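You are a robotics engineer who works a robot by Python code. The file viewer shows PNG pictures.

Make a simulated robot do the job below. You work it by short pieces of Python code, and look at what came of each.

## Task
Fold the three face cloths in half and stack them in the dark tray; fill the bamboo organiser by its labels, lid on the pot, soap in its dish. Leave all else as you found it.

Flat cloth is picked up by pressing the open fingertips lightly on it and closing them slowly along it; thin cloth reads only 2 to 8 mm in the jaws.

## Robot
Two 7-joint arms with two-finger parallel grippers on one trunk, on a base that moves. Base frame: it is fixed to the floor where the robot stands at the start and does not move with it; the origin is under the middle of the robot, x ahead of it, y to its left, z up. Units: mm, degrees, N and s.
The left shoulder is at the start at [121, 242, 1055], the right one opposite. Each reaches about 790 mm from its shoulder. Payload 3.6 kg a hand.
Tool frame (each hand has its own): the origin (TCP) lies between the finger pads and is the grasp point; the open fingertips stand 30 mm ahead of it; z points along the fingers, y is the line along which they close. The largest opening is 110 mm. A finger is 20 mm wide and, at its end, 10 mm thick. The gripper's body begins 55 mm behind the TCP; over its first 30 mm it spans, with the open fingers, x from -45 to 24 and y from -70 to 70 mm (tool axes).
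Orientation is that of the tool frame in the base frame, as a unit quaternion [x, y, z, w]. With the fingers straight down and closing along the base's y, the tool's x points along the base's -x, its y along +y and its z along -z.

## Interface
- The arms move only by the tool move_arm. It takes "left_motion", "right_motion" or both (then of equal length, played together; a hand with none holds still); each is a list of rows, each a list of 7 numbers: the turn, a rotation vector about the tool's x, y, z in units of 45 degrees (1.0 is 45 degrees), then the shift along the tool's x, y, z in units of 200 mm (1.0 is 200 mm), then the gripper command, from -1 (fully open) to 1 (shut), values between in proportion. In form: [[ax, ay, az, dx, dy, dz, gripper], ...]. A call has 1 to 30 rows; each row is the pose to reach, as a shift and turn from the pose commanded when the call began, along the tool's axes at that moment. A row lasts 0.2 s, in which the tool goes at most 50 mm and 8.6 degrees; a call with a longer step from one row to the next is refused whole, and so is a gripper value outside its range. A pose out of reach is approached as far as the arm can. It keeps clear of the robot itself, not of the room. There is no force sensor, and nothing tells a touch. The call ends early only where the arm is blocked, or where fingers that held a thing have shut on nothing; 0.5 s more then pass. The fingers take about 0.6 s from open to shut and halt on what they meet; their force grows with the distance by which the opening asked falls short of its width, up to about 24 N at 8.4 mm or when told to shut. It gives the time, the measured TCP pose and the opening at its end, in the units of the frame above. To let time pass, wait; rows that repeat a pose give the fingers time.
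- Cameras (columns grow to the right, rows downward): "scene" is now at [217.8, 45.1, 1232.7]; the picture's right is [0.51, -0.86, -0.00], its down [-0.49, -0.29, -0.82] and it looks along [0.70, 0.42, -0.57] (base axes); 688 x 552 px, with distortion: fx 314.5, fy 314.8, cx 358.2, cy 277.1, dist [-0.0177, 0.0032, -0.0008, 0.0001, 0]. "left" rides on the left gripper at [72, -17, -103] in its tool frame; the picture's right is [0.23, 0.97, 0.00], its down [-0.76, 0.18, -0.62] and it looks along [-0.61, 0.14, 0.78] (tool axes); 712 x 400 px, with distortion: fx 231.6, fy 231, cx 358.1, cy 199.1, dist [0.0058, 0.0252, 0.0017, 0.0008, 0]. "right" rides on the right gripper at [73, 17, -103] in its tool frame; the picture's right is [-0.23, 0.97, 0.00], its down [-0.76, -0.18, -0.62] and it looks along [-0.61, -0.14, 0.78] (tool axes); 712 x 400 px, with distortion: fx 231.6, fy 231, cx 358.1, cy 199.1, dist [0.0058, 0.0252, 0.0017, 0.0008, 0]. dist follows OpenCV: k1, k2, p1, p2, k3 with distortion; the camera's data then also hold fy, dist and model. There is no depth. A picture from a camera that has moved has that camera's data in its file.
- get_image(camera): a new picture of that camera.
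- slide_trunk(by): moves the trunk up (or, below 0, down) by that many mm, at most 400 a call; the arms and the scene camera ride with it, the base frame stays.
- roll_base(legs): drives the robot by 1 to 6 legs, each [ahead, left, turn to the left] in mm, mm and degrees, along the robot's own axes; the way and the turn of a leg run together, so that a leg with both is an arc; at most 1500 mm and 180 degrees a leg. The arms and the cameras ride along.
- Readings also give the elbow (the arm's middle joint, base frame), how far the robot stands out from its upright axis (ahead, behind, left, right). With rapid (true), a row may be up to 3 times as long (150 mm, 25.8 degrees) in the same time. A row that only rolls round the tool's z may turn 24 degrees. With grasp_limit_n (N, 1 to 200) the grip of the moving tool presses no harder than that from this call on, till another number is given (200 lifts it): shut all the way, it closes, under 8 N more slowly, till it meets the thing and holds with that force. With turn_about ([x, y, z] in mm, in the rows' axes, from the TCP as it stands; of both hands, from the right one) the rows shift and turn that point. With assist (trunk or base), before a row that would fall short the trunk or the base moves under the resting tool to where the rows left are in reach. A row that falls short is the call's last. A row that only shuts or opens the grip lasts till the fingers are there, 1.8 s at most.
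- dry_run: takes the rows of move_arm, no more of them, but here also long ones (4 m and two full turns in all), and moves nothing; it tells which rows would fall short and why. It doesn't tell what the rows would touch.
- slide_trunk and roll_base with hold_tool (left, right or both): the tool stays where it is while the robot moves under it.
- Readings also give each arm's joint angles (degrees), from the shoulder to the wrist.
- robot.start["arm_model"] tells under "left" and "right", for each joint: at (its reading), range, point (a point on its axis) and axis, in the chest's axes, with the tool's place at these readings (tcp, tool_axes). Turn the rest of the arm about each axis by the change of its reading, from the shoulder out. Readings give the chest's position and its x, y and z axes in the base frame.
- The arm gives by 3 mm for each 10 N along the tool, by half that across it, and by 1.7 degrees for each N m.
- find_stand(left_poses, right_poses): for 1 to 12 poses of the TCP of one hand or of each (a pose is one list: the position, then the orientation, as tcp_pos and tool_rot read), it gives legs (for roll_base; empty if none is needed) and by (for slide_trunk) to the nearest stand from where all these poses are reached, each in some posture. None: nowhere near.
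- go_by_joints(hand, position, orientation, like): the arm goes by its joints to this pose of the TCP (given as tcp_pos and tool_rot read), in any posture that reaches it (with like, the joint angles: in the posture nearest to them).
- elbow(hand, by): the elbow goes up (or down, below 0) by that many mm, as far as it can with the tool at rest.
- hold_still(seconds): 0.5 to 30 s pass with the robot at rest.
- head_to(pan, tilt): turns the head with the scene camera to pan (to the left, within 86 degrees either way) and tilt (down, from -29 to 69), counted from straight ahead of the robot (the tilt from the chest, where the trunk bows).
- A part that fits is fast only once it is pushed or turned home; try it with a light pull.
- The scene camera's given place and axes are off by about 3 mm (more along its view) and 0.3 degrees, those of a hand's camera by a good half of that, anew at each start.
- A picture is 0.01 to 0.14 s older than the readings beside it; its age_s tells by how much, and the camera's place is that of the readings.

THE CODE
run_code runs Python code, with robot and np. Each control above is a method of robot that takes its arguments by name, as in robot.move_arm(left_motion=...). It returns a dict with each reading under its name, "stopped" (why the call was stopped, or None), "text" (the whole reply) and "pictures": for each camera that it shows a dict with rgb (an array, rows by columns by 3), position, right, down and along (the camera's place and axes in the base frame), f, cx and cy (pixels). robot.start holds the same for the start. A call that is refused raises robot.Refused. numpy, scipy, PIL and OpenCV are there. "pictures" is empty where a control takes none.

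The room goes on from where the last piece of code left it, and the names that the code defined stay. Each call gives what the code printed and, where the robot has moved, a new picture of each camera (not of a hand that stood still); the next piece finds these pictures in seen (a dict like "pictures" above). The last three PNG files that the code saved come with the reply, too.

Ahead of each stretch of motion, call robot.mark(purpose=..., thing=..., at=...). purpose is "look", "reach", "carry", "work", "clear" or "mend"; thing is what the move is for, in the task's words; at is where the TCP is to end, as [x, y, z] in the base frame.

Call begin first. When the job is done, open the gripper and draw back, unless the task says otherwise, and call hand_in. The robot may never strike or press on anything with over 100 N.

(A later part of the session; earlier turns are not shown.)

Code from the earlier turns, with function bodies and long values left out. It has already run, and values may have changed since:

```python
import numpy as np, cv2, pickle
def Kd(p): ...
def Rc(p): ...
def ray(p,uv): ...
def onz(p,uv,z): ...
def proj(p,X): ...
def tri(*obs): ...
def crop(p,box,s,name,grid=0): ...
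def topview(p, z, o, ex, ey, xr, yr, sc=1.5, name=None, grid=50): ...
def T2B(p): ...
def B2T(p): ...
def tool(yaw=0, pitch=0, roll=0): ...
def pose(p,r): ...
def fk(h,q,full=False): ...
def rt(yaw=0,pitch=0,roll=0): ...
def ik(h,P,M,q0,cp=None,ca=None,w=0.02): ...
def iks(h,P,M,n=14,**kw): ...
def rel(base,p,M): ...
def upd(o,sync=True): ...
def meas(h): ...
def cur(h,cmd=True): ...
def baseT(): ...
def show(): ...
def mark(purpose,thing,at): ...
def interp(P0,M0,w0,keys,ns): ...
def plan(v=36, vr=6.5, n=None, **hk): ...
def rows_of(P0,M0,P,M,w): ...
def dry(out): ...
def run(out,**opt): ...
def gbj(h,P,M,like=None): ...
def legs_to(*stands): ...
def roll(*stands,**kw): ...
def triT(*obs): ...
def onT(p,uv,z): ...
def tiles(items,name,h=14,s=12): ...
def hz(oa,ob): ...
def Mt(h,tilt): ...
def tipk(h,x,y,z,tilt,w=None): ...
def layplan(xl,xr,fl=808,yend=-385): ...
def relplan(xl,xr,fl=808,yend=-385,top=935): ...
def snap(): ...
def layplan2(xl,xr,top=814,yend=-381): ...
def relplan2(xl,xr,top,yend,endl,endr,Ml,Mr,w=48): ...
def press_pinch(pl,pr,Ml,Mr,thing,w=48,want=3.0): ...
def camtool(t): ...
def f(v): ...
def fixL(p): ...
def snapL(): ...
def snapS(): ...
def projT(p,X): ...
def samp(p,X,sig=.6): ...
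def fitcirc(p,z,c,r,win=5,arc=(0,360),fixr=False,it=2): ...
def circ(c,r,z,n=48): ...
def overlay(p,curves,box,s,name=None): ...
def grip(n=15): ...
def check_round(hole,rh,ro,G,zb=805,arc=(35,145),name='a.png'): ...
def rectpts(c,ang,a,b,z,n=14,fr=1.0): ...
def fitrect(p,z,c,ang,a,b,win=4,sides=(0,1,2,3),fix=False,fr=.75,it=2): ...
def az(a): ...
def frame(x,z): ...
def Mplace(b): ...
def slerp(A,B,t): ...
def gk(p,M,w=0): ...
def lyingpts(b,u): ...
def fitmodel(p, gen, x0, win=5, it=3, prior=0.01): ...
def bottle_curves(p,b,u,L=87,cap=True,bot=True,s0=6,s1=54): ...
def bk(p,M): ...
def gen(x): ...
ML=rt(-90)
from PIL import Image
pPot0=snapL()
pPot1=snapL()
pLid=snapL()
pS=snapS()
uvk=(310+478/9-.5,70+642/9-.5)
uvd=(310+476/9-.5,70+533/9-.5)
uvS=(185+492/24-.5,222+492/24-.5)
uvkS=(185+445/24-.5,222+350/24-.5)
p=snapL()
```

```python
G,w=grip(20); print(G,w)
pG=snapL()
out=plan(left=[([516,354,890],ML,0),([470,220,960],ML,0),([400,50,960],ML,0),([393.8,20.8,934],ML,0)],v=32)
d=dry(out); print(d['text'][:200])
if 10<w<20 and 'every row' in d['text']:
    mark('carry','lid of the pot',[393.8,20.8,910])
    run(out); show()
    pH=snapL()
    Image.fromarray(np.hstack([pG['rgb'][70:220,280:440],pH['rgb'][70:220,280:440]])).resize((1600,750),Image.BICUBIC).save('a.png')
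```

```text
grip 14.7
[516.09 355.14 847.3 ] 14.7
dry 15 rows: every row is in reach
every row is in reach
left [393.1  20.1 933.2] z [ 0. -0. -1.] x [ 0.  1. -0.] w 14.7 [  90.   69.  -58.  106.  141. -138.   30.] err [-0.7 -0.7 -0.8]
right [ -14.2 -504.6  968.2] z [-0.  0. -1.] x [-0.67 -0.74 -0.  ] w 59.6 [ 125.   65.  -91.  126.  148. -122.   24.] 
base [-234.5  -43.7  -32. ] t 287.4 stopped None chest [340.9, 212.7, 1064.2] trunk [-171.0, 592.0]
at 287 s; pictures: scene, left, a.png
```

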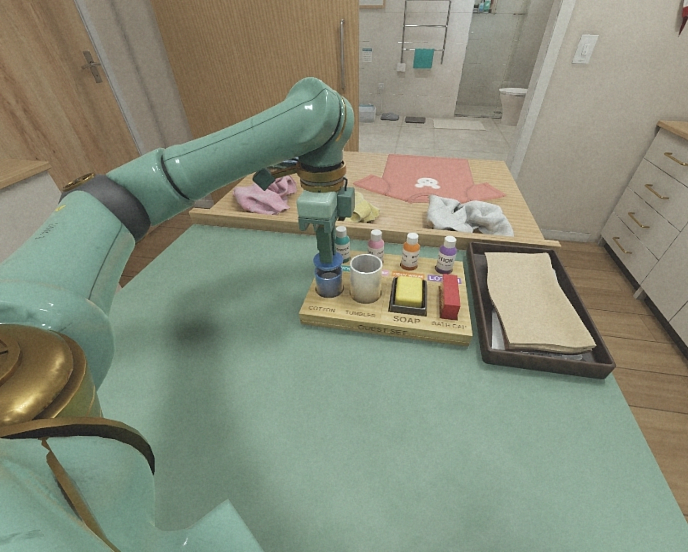

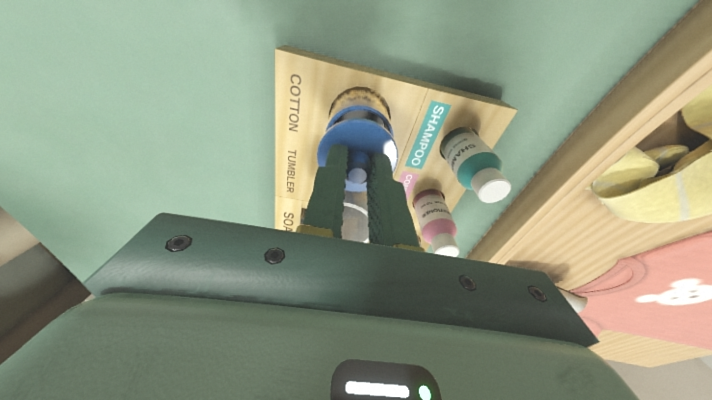

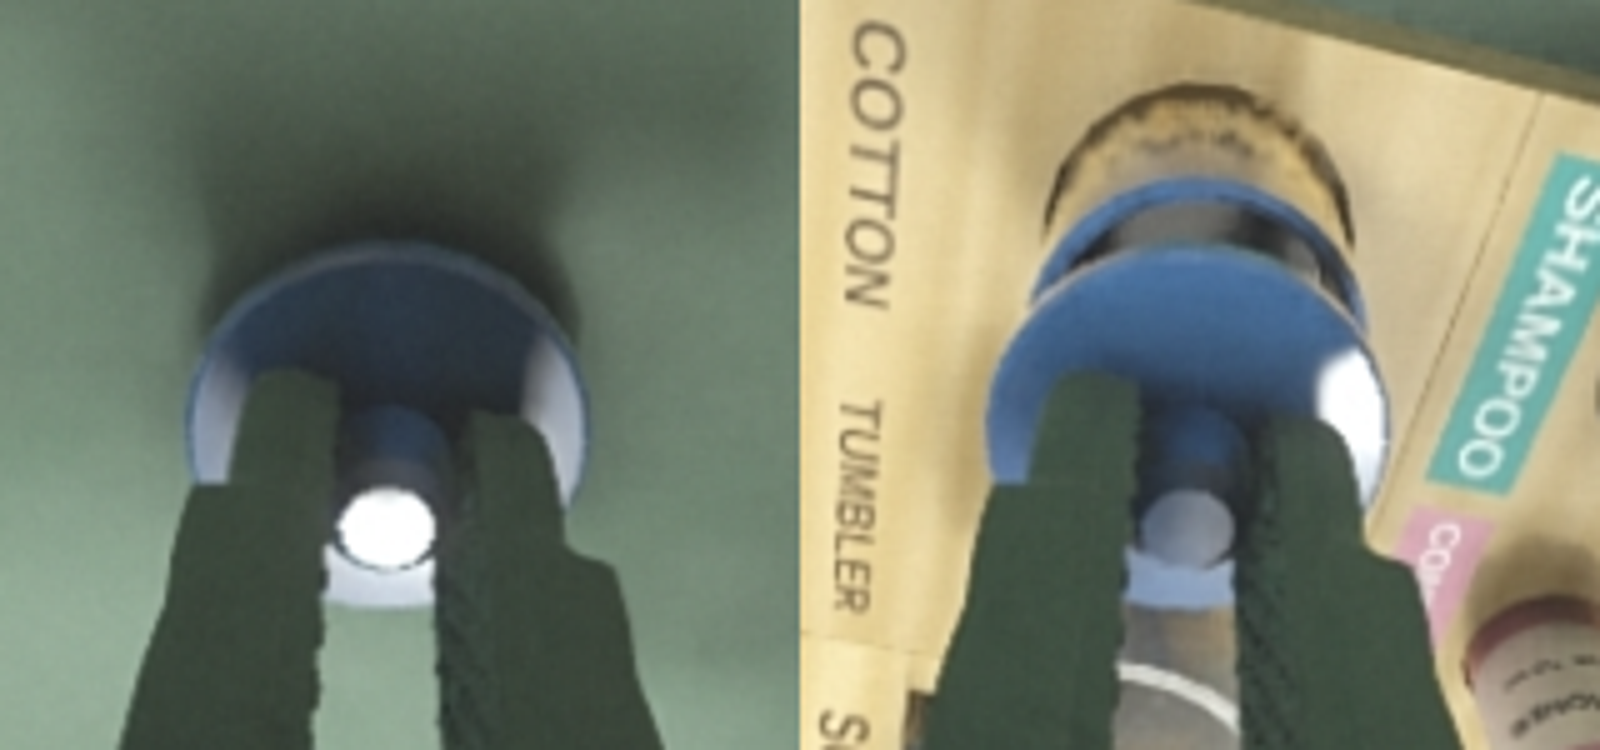

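```python
m=cur('left',False)[0]; print(m)
dz=m[2]-G[2]
for z in (872,873,874,875,876):
    print('pot',z,fitcirc(pH,z,(393.6,20.8),24.9,win=2,arc=(35,150),fixr=True))
for z in (811,812,813,814):
    print('lid',z,fitcirc(pH,z+dz,m[:2],25.5,win=2,arc=(0,180)), fitcirc(pG,z,G[:2],25.5,win=2,arc=(0,180)))
overlay(pH,[circ((393.6,20.8),24.9,874),circ((393.6,20.8),21.8,874),circ(m[:2],25.3,813+dz),circ(m[:2],5,831+dz)],(305,80,410,200),9,'a.png')
pS=snapS()
Image.fromarray(pS['rgb'][235:305,300:360]).resize((840,980),Image.BICUBIC).save('b.png')
```

```text
[393.06  20.06 933.2 ]
pot 872 (array([394.1,  20.5]), 24.9, 72)
pot 873 (array([394. ,  20.8]), 24.9, 72)
pot 874 (array([393.9,  21.1]), 24.9, 70)
pot 875 (array([393.8,  21.3]), 24.9, 71)
pot 876 (array([393.7,  21.6]), 24.9, 70)
lid 811 (array([393.1,  19.6]), 25.7, 54) (array([516.1, 354.4]), 25.9, 56)
lid 812 (array([393. ,  20.1]), 25.6, 53) (array([516., 355.]), 25.7, 56)
lid 813 (array([392.8,  20.5]), 25.4, 55) (array([515.9, 355.5]), 25.4, 62)
lid 814 (array([392.7,  21.2]), 25.1, 51) (array([515.8, 356. ]), 25.3, 57)
at 287 s; pictures: a.png, b.png
```

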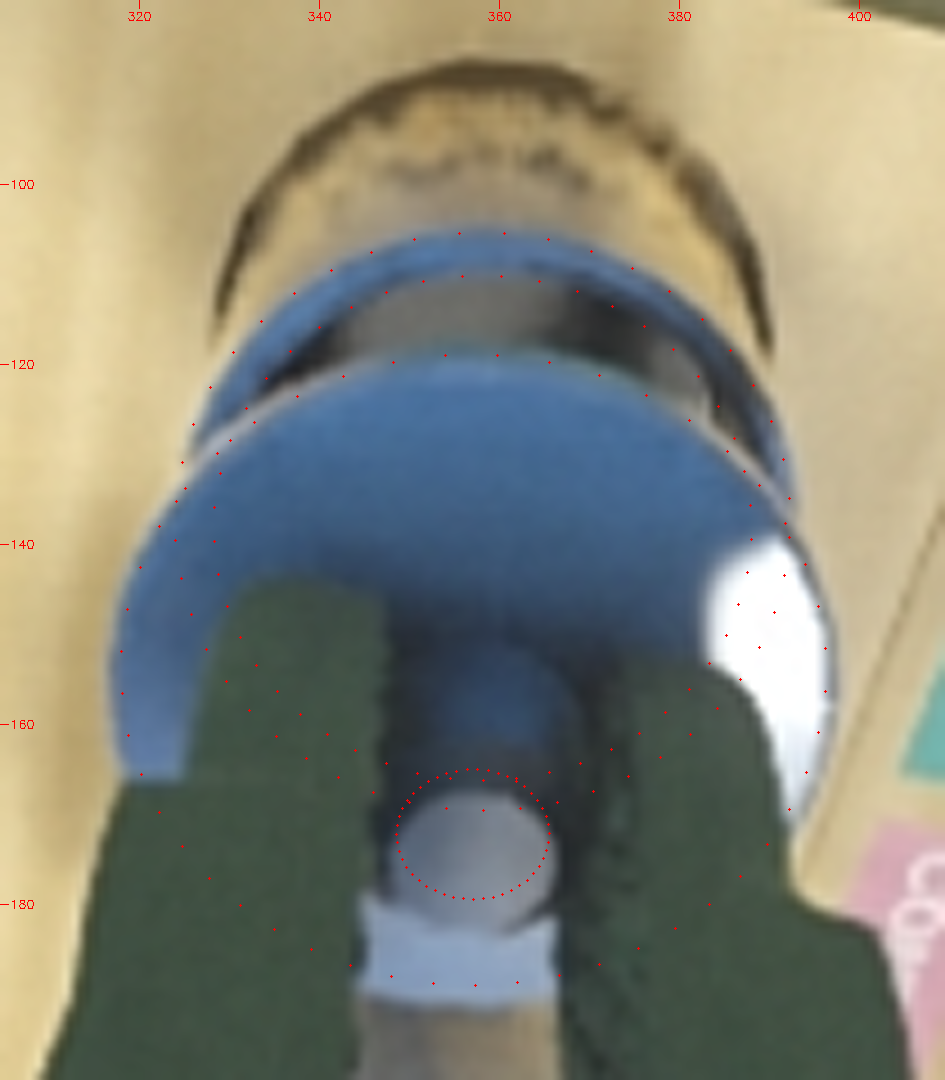

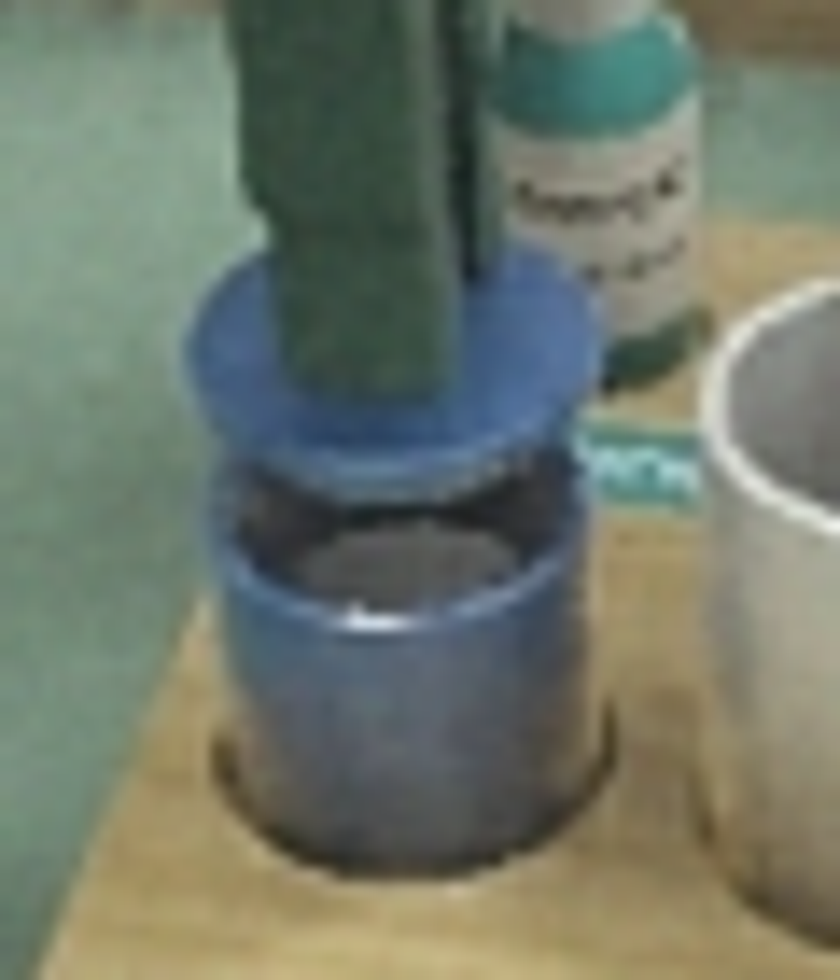

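```python
mark('carry','lid of the pot',[394,21,911])
run(plan(left=[([394.3,21.3,921],ML,0),([394.3,21.3,912],ML,0)],n=[2,3])); show()
p1=snapL(); m=cur('left',False)[0]; dz=m[2]-G[2]
print('lid',fitcirc(p1,812+dz,m[:2],25.5,win=2,arc=(0,180)))
overlay(p1,[circ((393.9,21),24.9,874),circ(m[:2],25.3,813+dz),circ(m[:2],5,831+dz)],(305,80,410,200),8,'a.png')
pS=snapS()
Image.fromarray(pS['rgb'][235:305,300:360]).resize((840,980),Image.BICUBIC).save('b.png')
```

```text
left [394.1  21.3 911.3] z [-0. -0. -1.] x [ 0.  1. -0.] w 14.7 [  86.   69.  -56.  107.  136. -134.   26.] err [-0.2 -0.  -0.7]
right [ -14.2 -504.6  968.1] z [-0.  0. -1.] x [-0.67 -0.74 -0.  ] w 59.6 [ 125.   65.  -91.  126.  148. -122.   24.] 
base [-234.5  -43.7  -32. ] t 288.6 stopped None chest [341.0, 212.6, 1064.2] trunk [-171.0, 592.0]
lid (array([394. ,  20.1]), 25.8, 71)
at 289 s; pictures: scene, left, a.png, b.png
```

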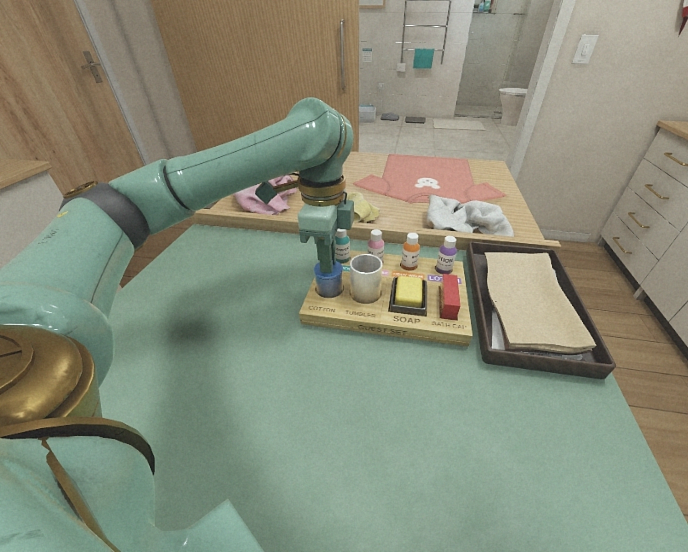

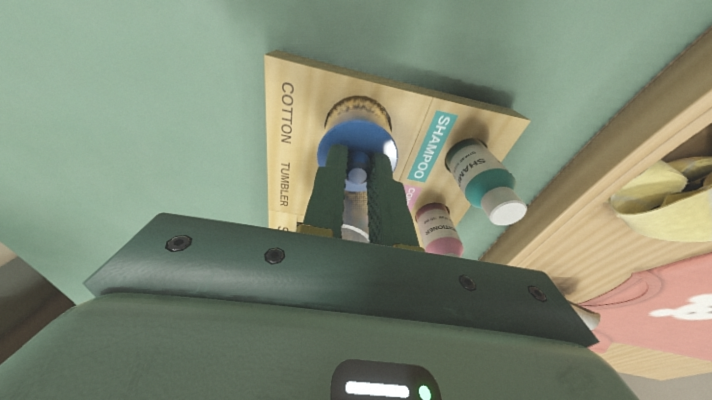

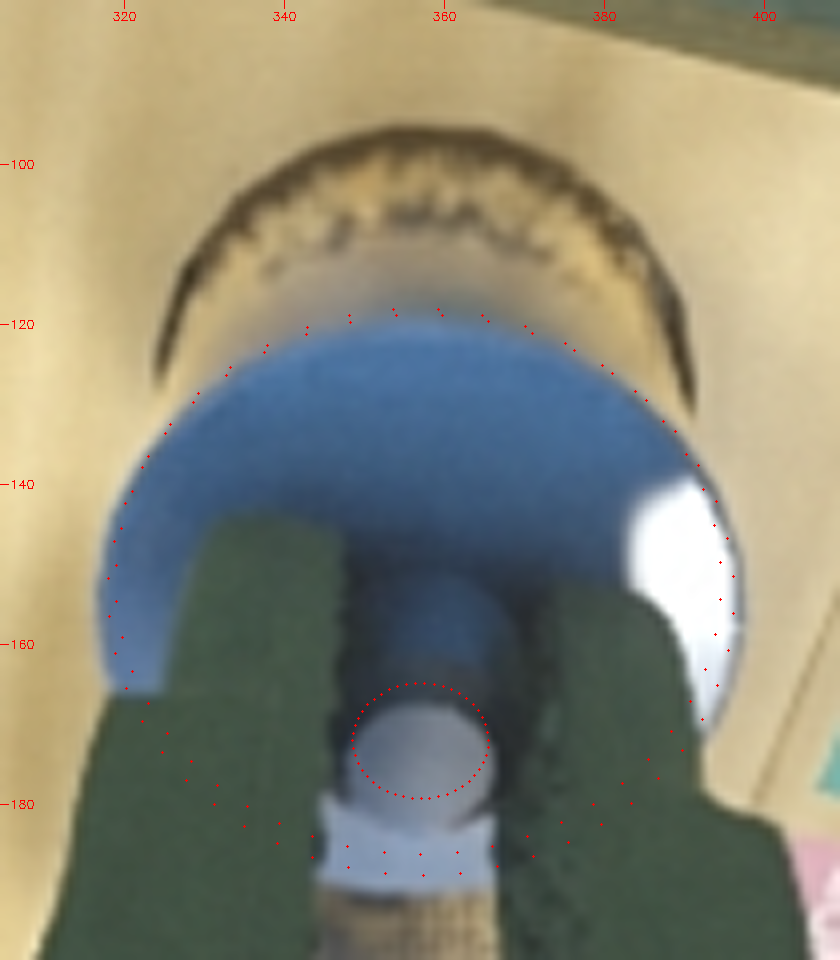

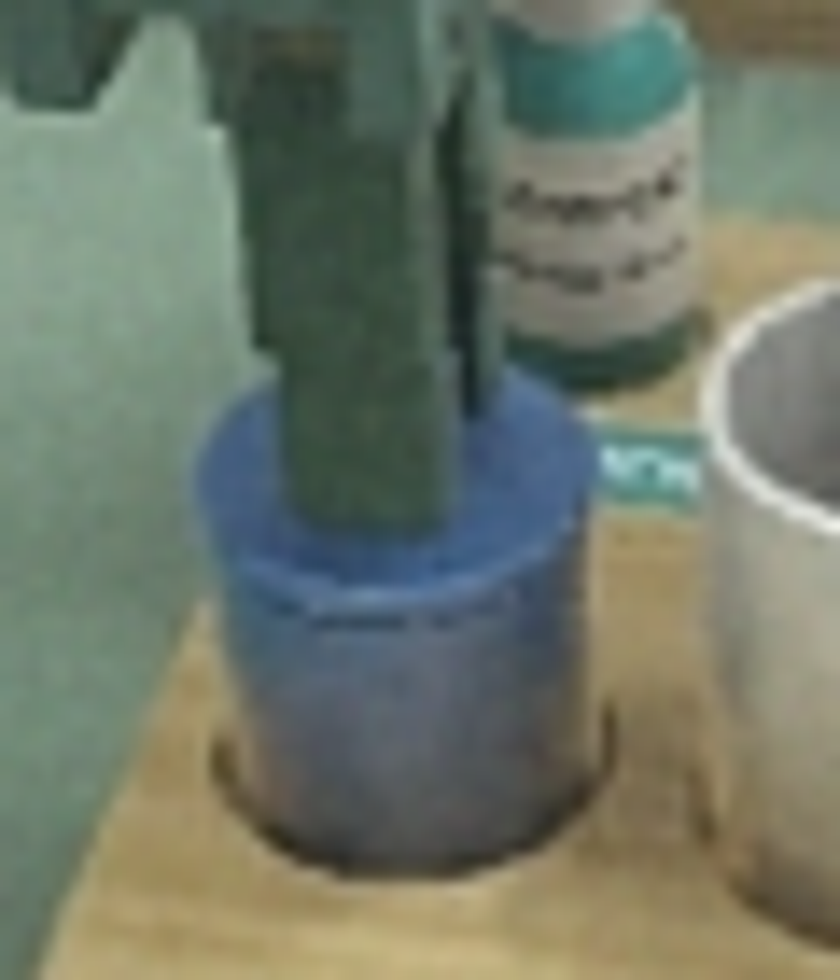

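```python
mark('work','lid of the pot',[394,21,908])
run(plan(left=[([394.3,21.3,907],ML,0)],n=[3])); show()
p2=snapL(); m=cur('left',False)[0]; dz=m[2]-G[2]
overlay(p2,[circ((393.9,21),24.9,874),circ(m[:2],25.3,813+dz),circ(m[:2],5,831+dz)],(305,80,410,200),8,'a.png')
pS=snapS()
Image.fromarray(pS['rgb'][235:305,300:360]).resize((840,980),Image.BICUBIC).save('b.png')
```

```text
left [393.5  20.9 910.1] z [ 0. -0. -1.] x [-0.  1. -0.] w 14.7 [  85.   69.  -56.  107.  136. -133.   26.] err [-0.8 -0.4  3.1]
right [ -14.8 -504.8  968.1] z [ 0.  0. -1.] x [-0.67 -0.74  0.  ] w 59.6 [ 125.   65.  -91.  126.  148. -122.   24.] 
base [-234.5  -43.7  -32. ] t 289.4 stopped None chest [340.5, 212.2, 1064.2] trunk [-171.0, 592.0]
at 289 s; pictures: scene, a.png, b.png
```

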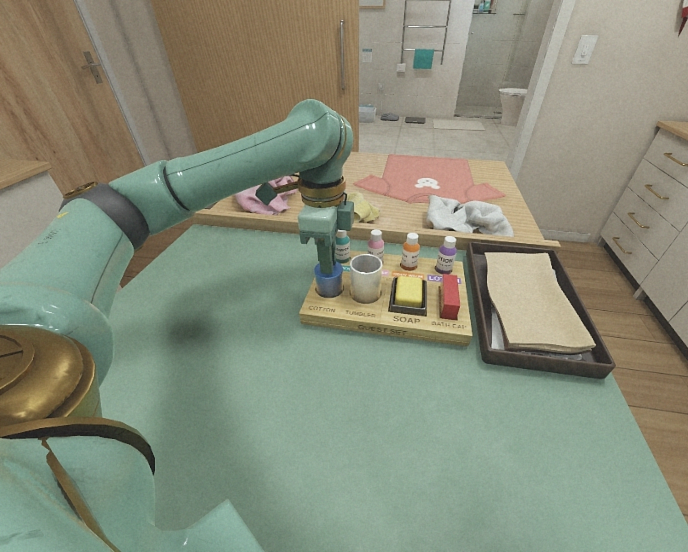

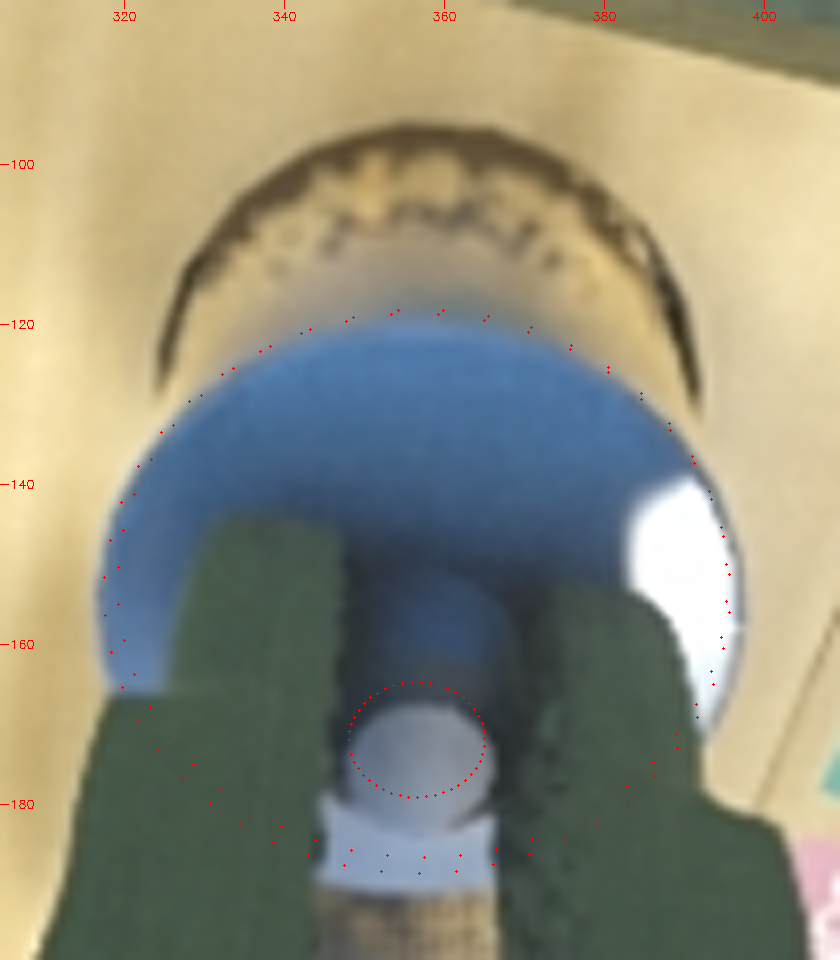

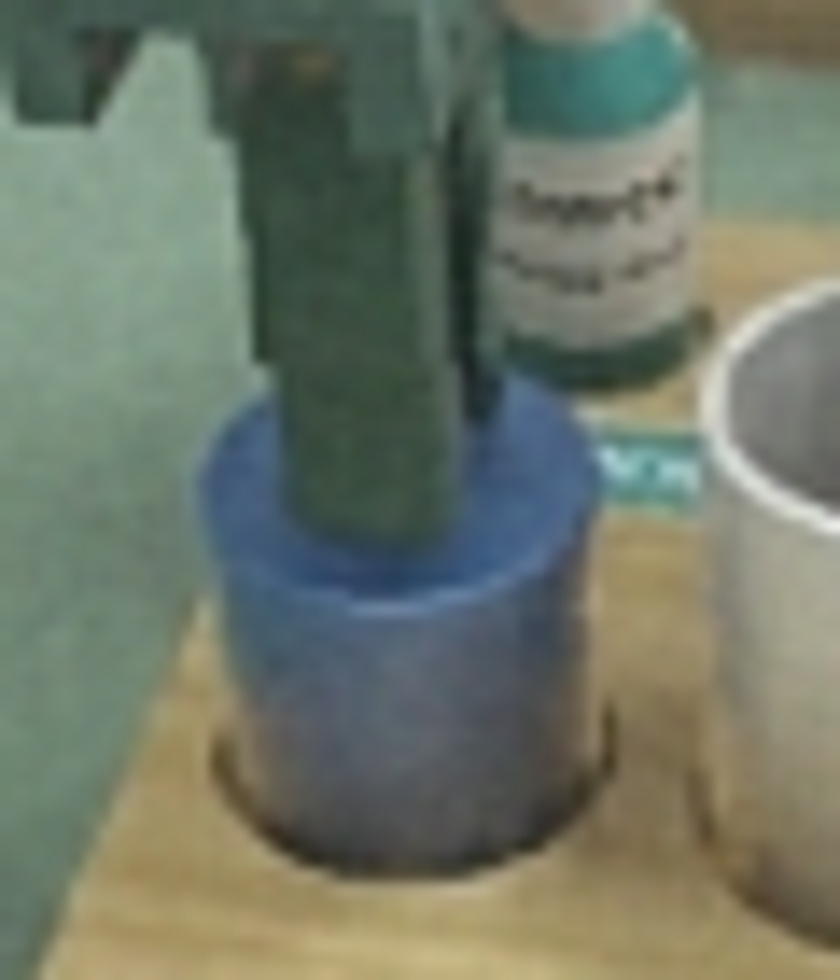

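```python
mark('clear','lid of the pot',[270,190,990])
out=plan(left=[([394,21.2,910.5],ML,40)],n=[3]); run(out)
out=plan(left=[([394,21.2,965],ML,44)],v=28); run(out)
pF=snapL()
out=plan(left=[([350,90,990],rt(-80),80),([270,190,990],rt(-65),110)],v=34)
d=dry(out); print(d['text'][:100])
if 'every row' in d['text']: run(out)
show()
pS=snapS()
Image.fromarray(pF['rgb']).resize((1424,800),Image.BICUBIC).save('a.png')
Image.fromarray(pS['rgb'][215:390,285:625]).resize((1530,788),Image.BICUBIC).save('b.png')
```

```text
dry 7 rows: every row is in reach
every row is in reach
left [269.3 190.1 989.5] z [ 0. -0. -1.] x [-0.42  0.91 -0.  ] w 110.0 [ 102.  110.  -60.  129.  161. -139.   43.] err [-0.7  0.1 -0.5]
right [ -14.4 -504.4  968.2] z [ 0.  0. -1.] x [-0.67 -0.74  0.  ] w 59.6 [ 126.   65.  -91.  126.  148. -122.   24.] 
base [-234.5  -43.7  -32. ] t 293.7 stopped None chest [341.1, 212.9, 1063.9] trunk [-171.0, 592.0]
at 294 s; pictures: scene, left, a.png, b.png
```

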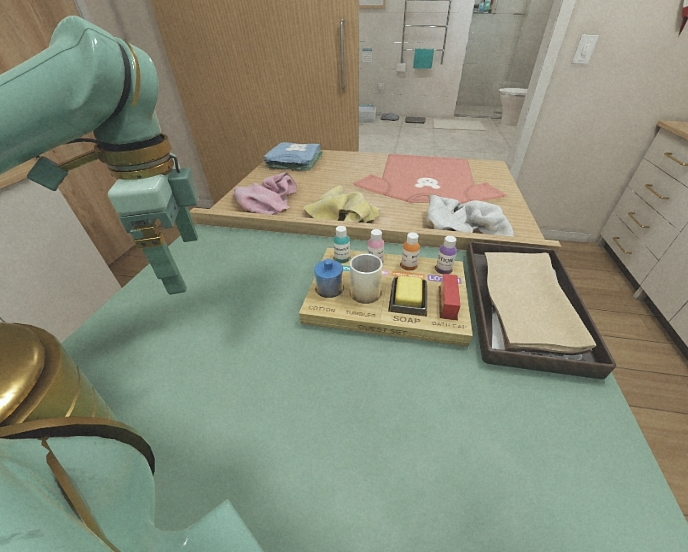

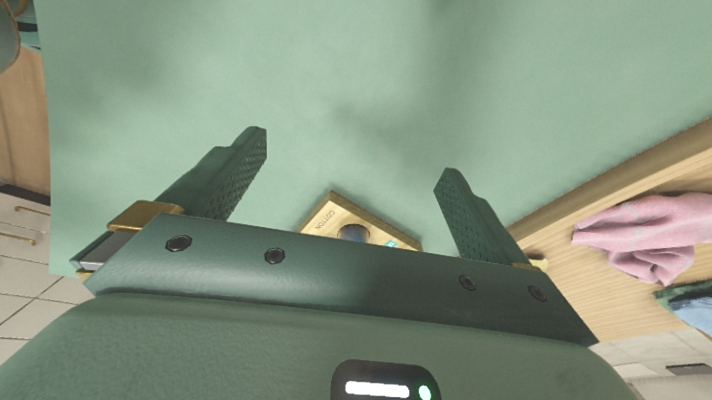

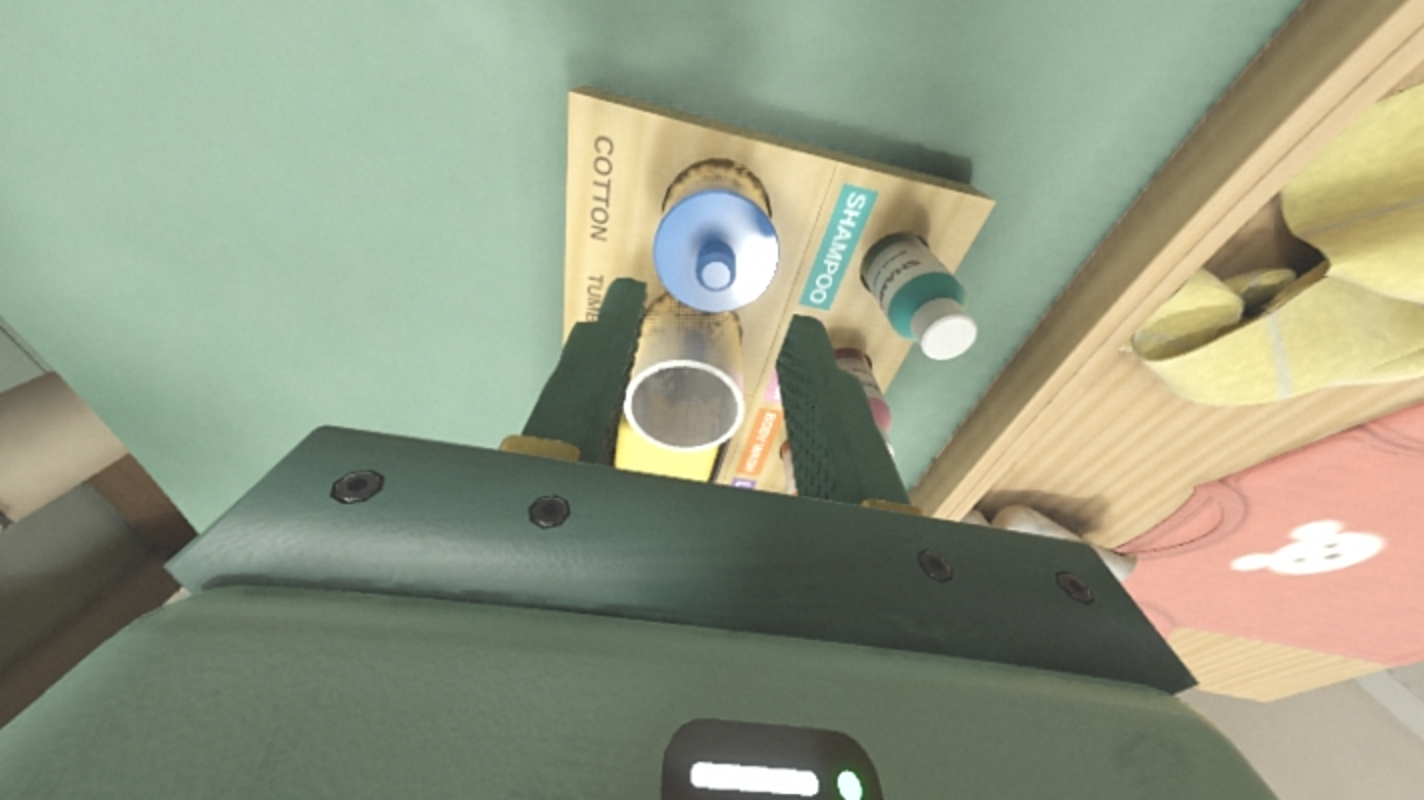

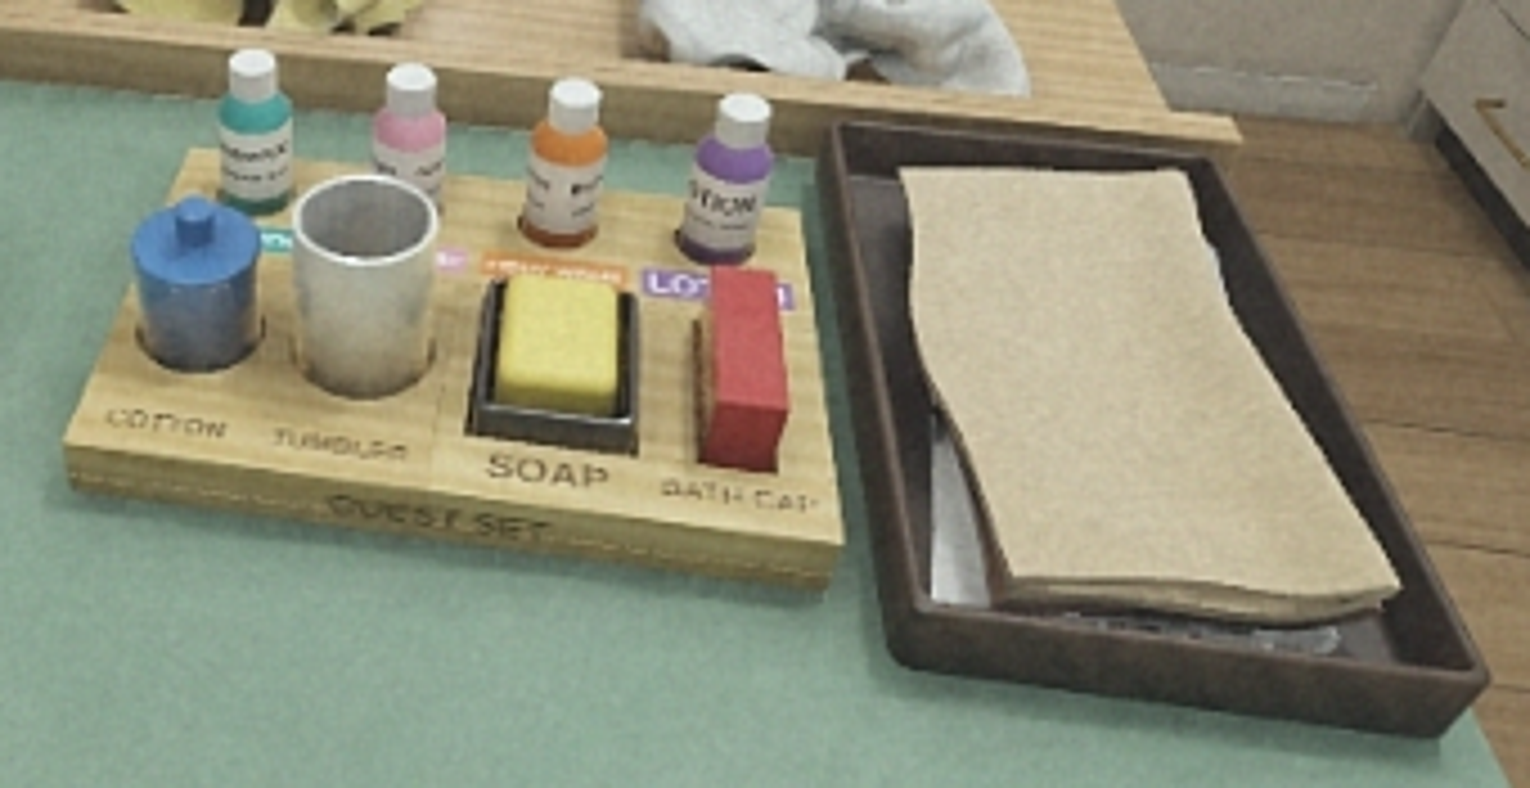

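```python
print('lid on pot',fitcirc(pF,876,(393.9,21),25.3,win=3), 'knob',onT(pF,(716/2-.5,272/2-.5),894.5))
print('tumbler',fitcirc(pF,900,(394.6,-46),28,win=3))
s0=robot.start['pictures']['scene']['rgb']; pS=snapS()
Image.fromarray(np.hstack([s0,pS['rgb']])).save('a.png')
```

```text
lid on pot (array([394.3,  20. ]), 25.9, 54) knob [394.2  21.1 894.5]
tumbler (array([394.6, -45.4]), 27.8, 66)
at 294 s; pictures: a.png
```

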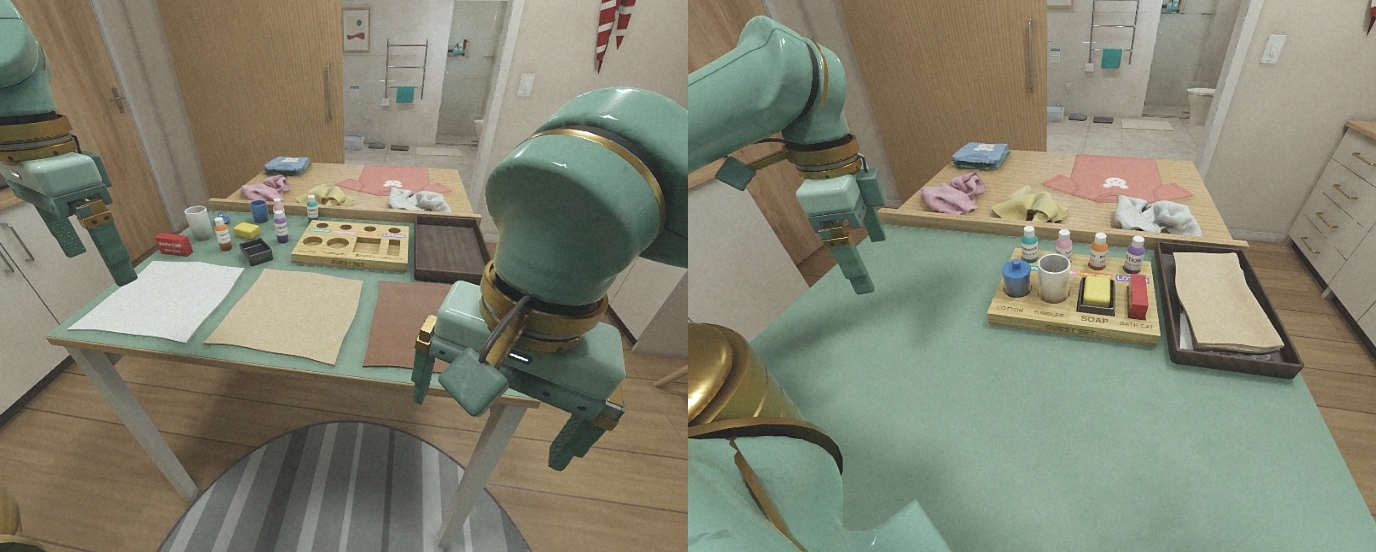

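Request:
hand_in()

```text
Handed in.
```

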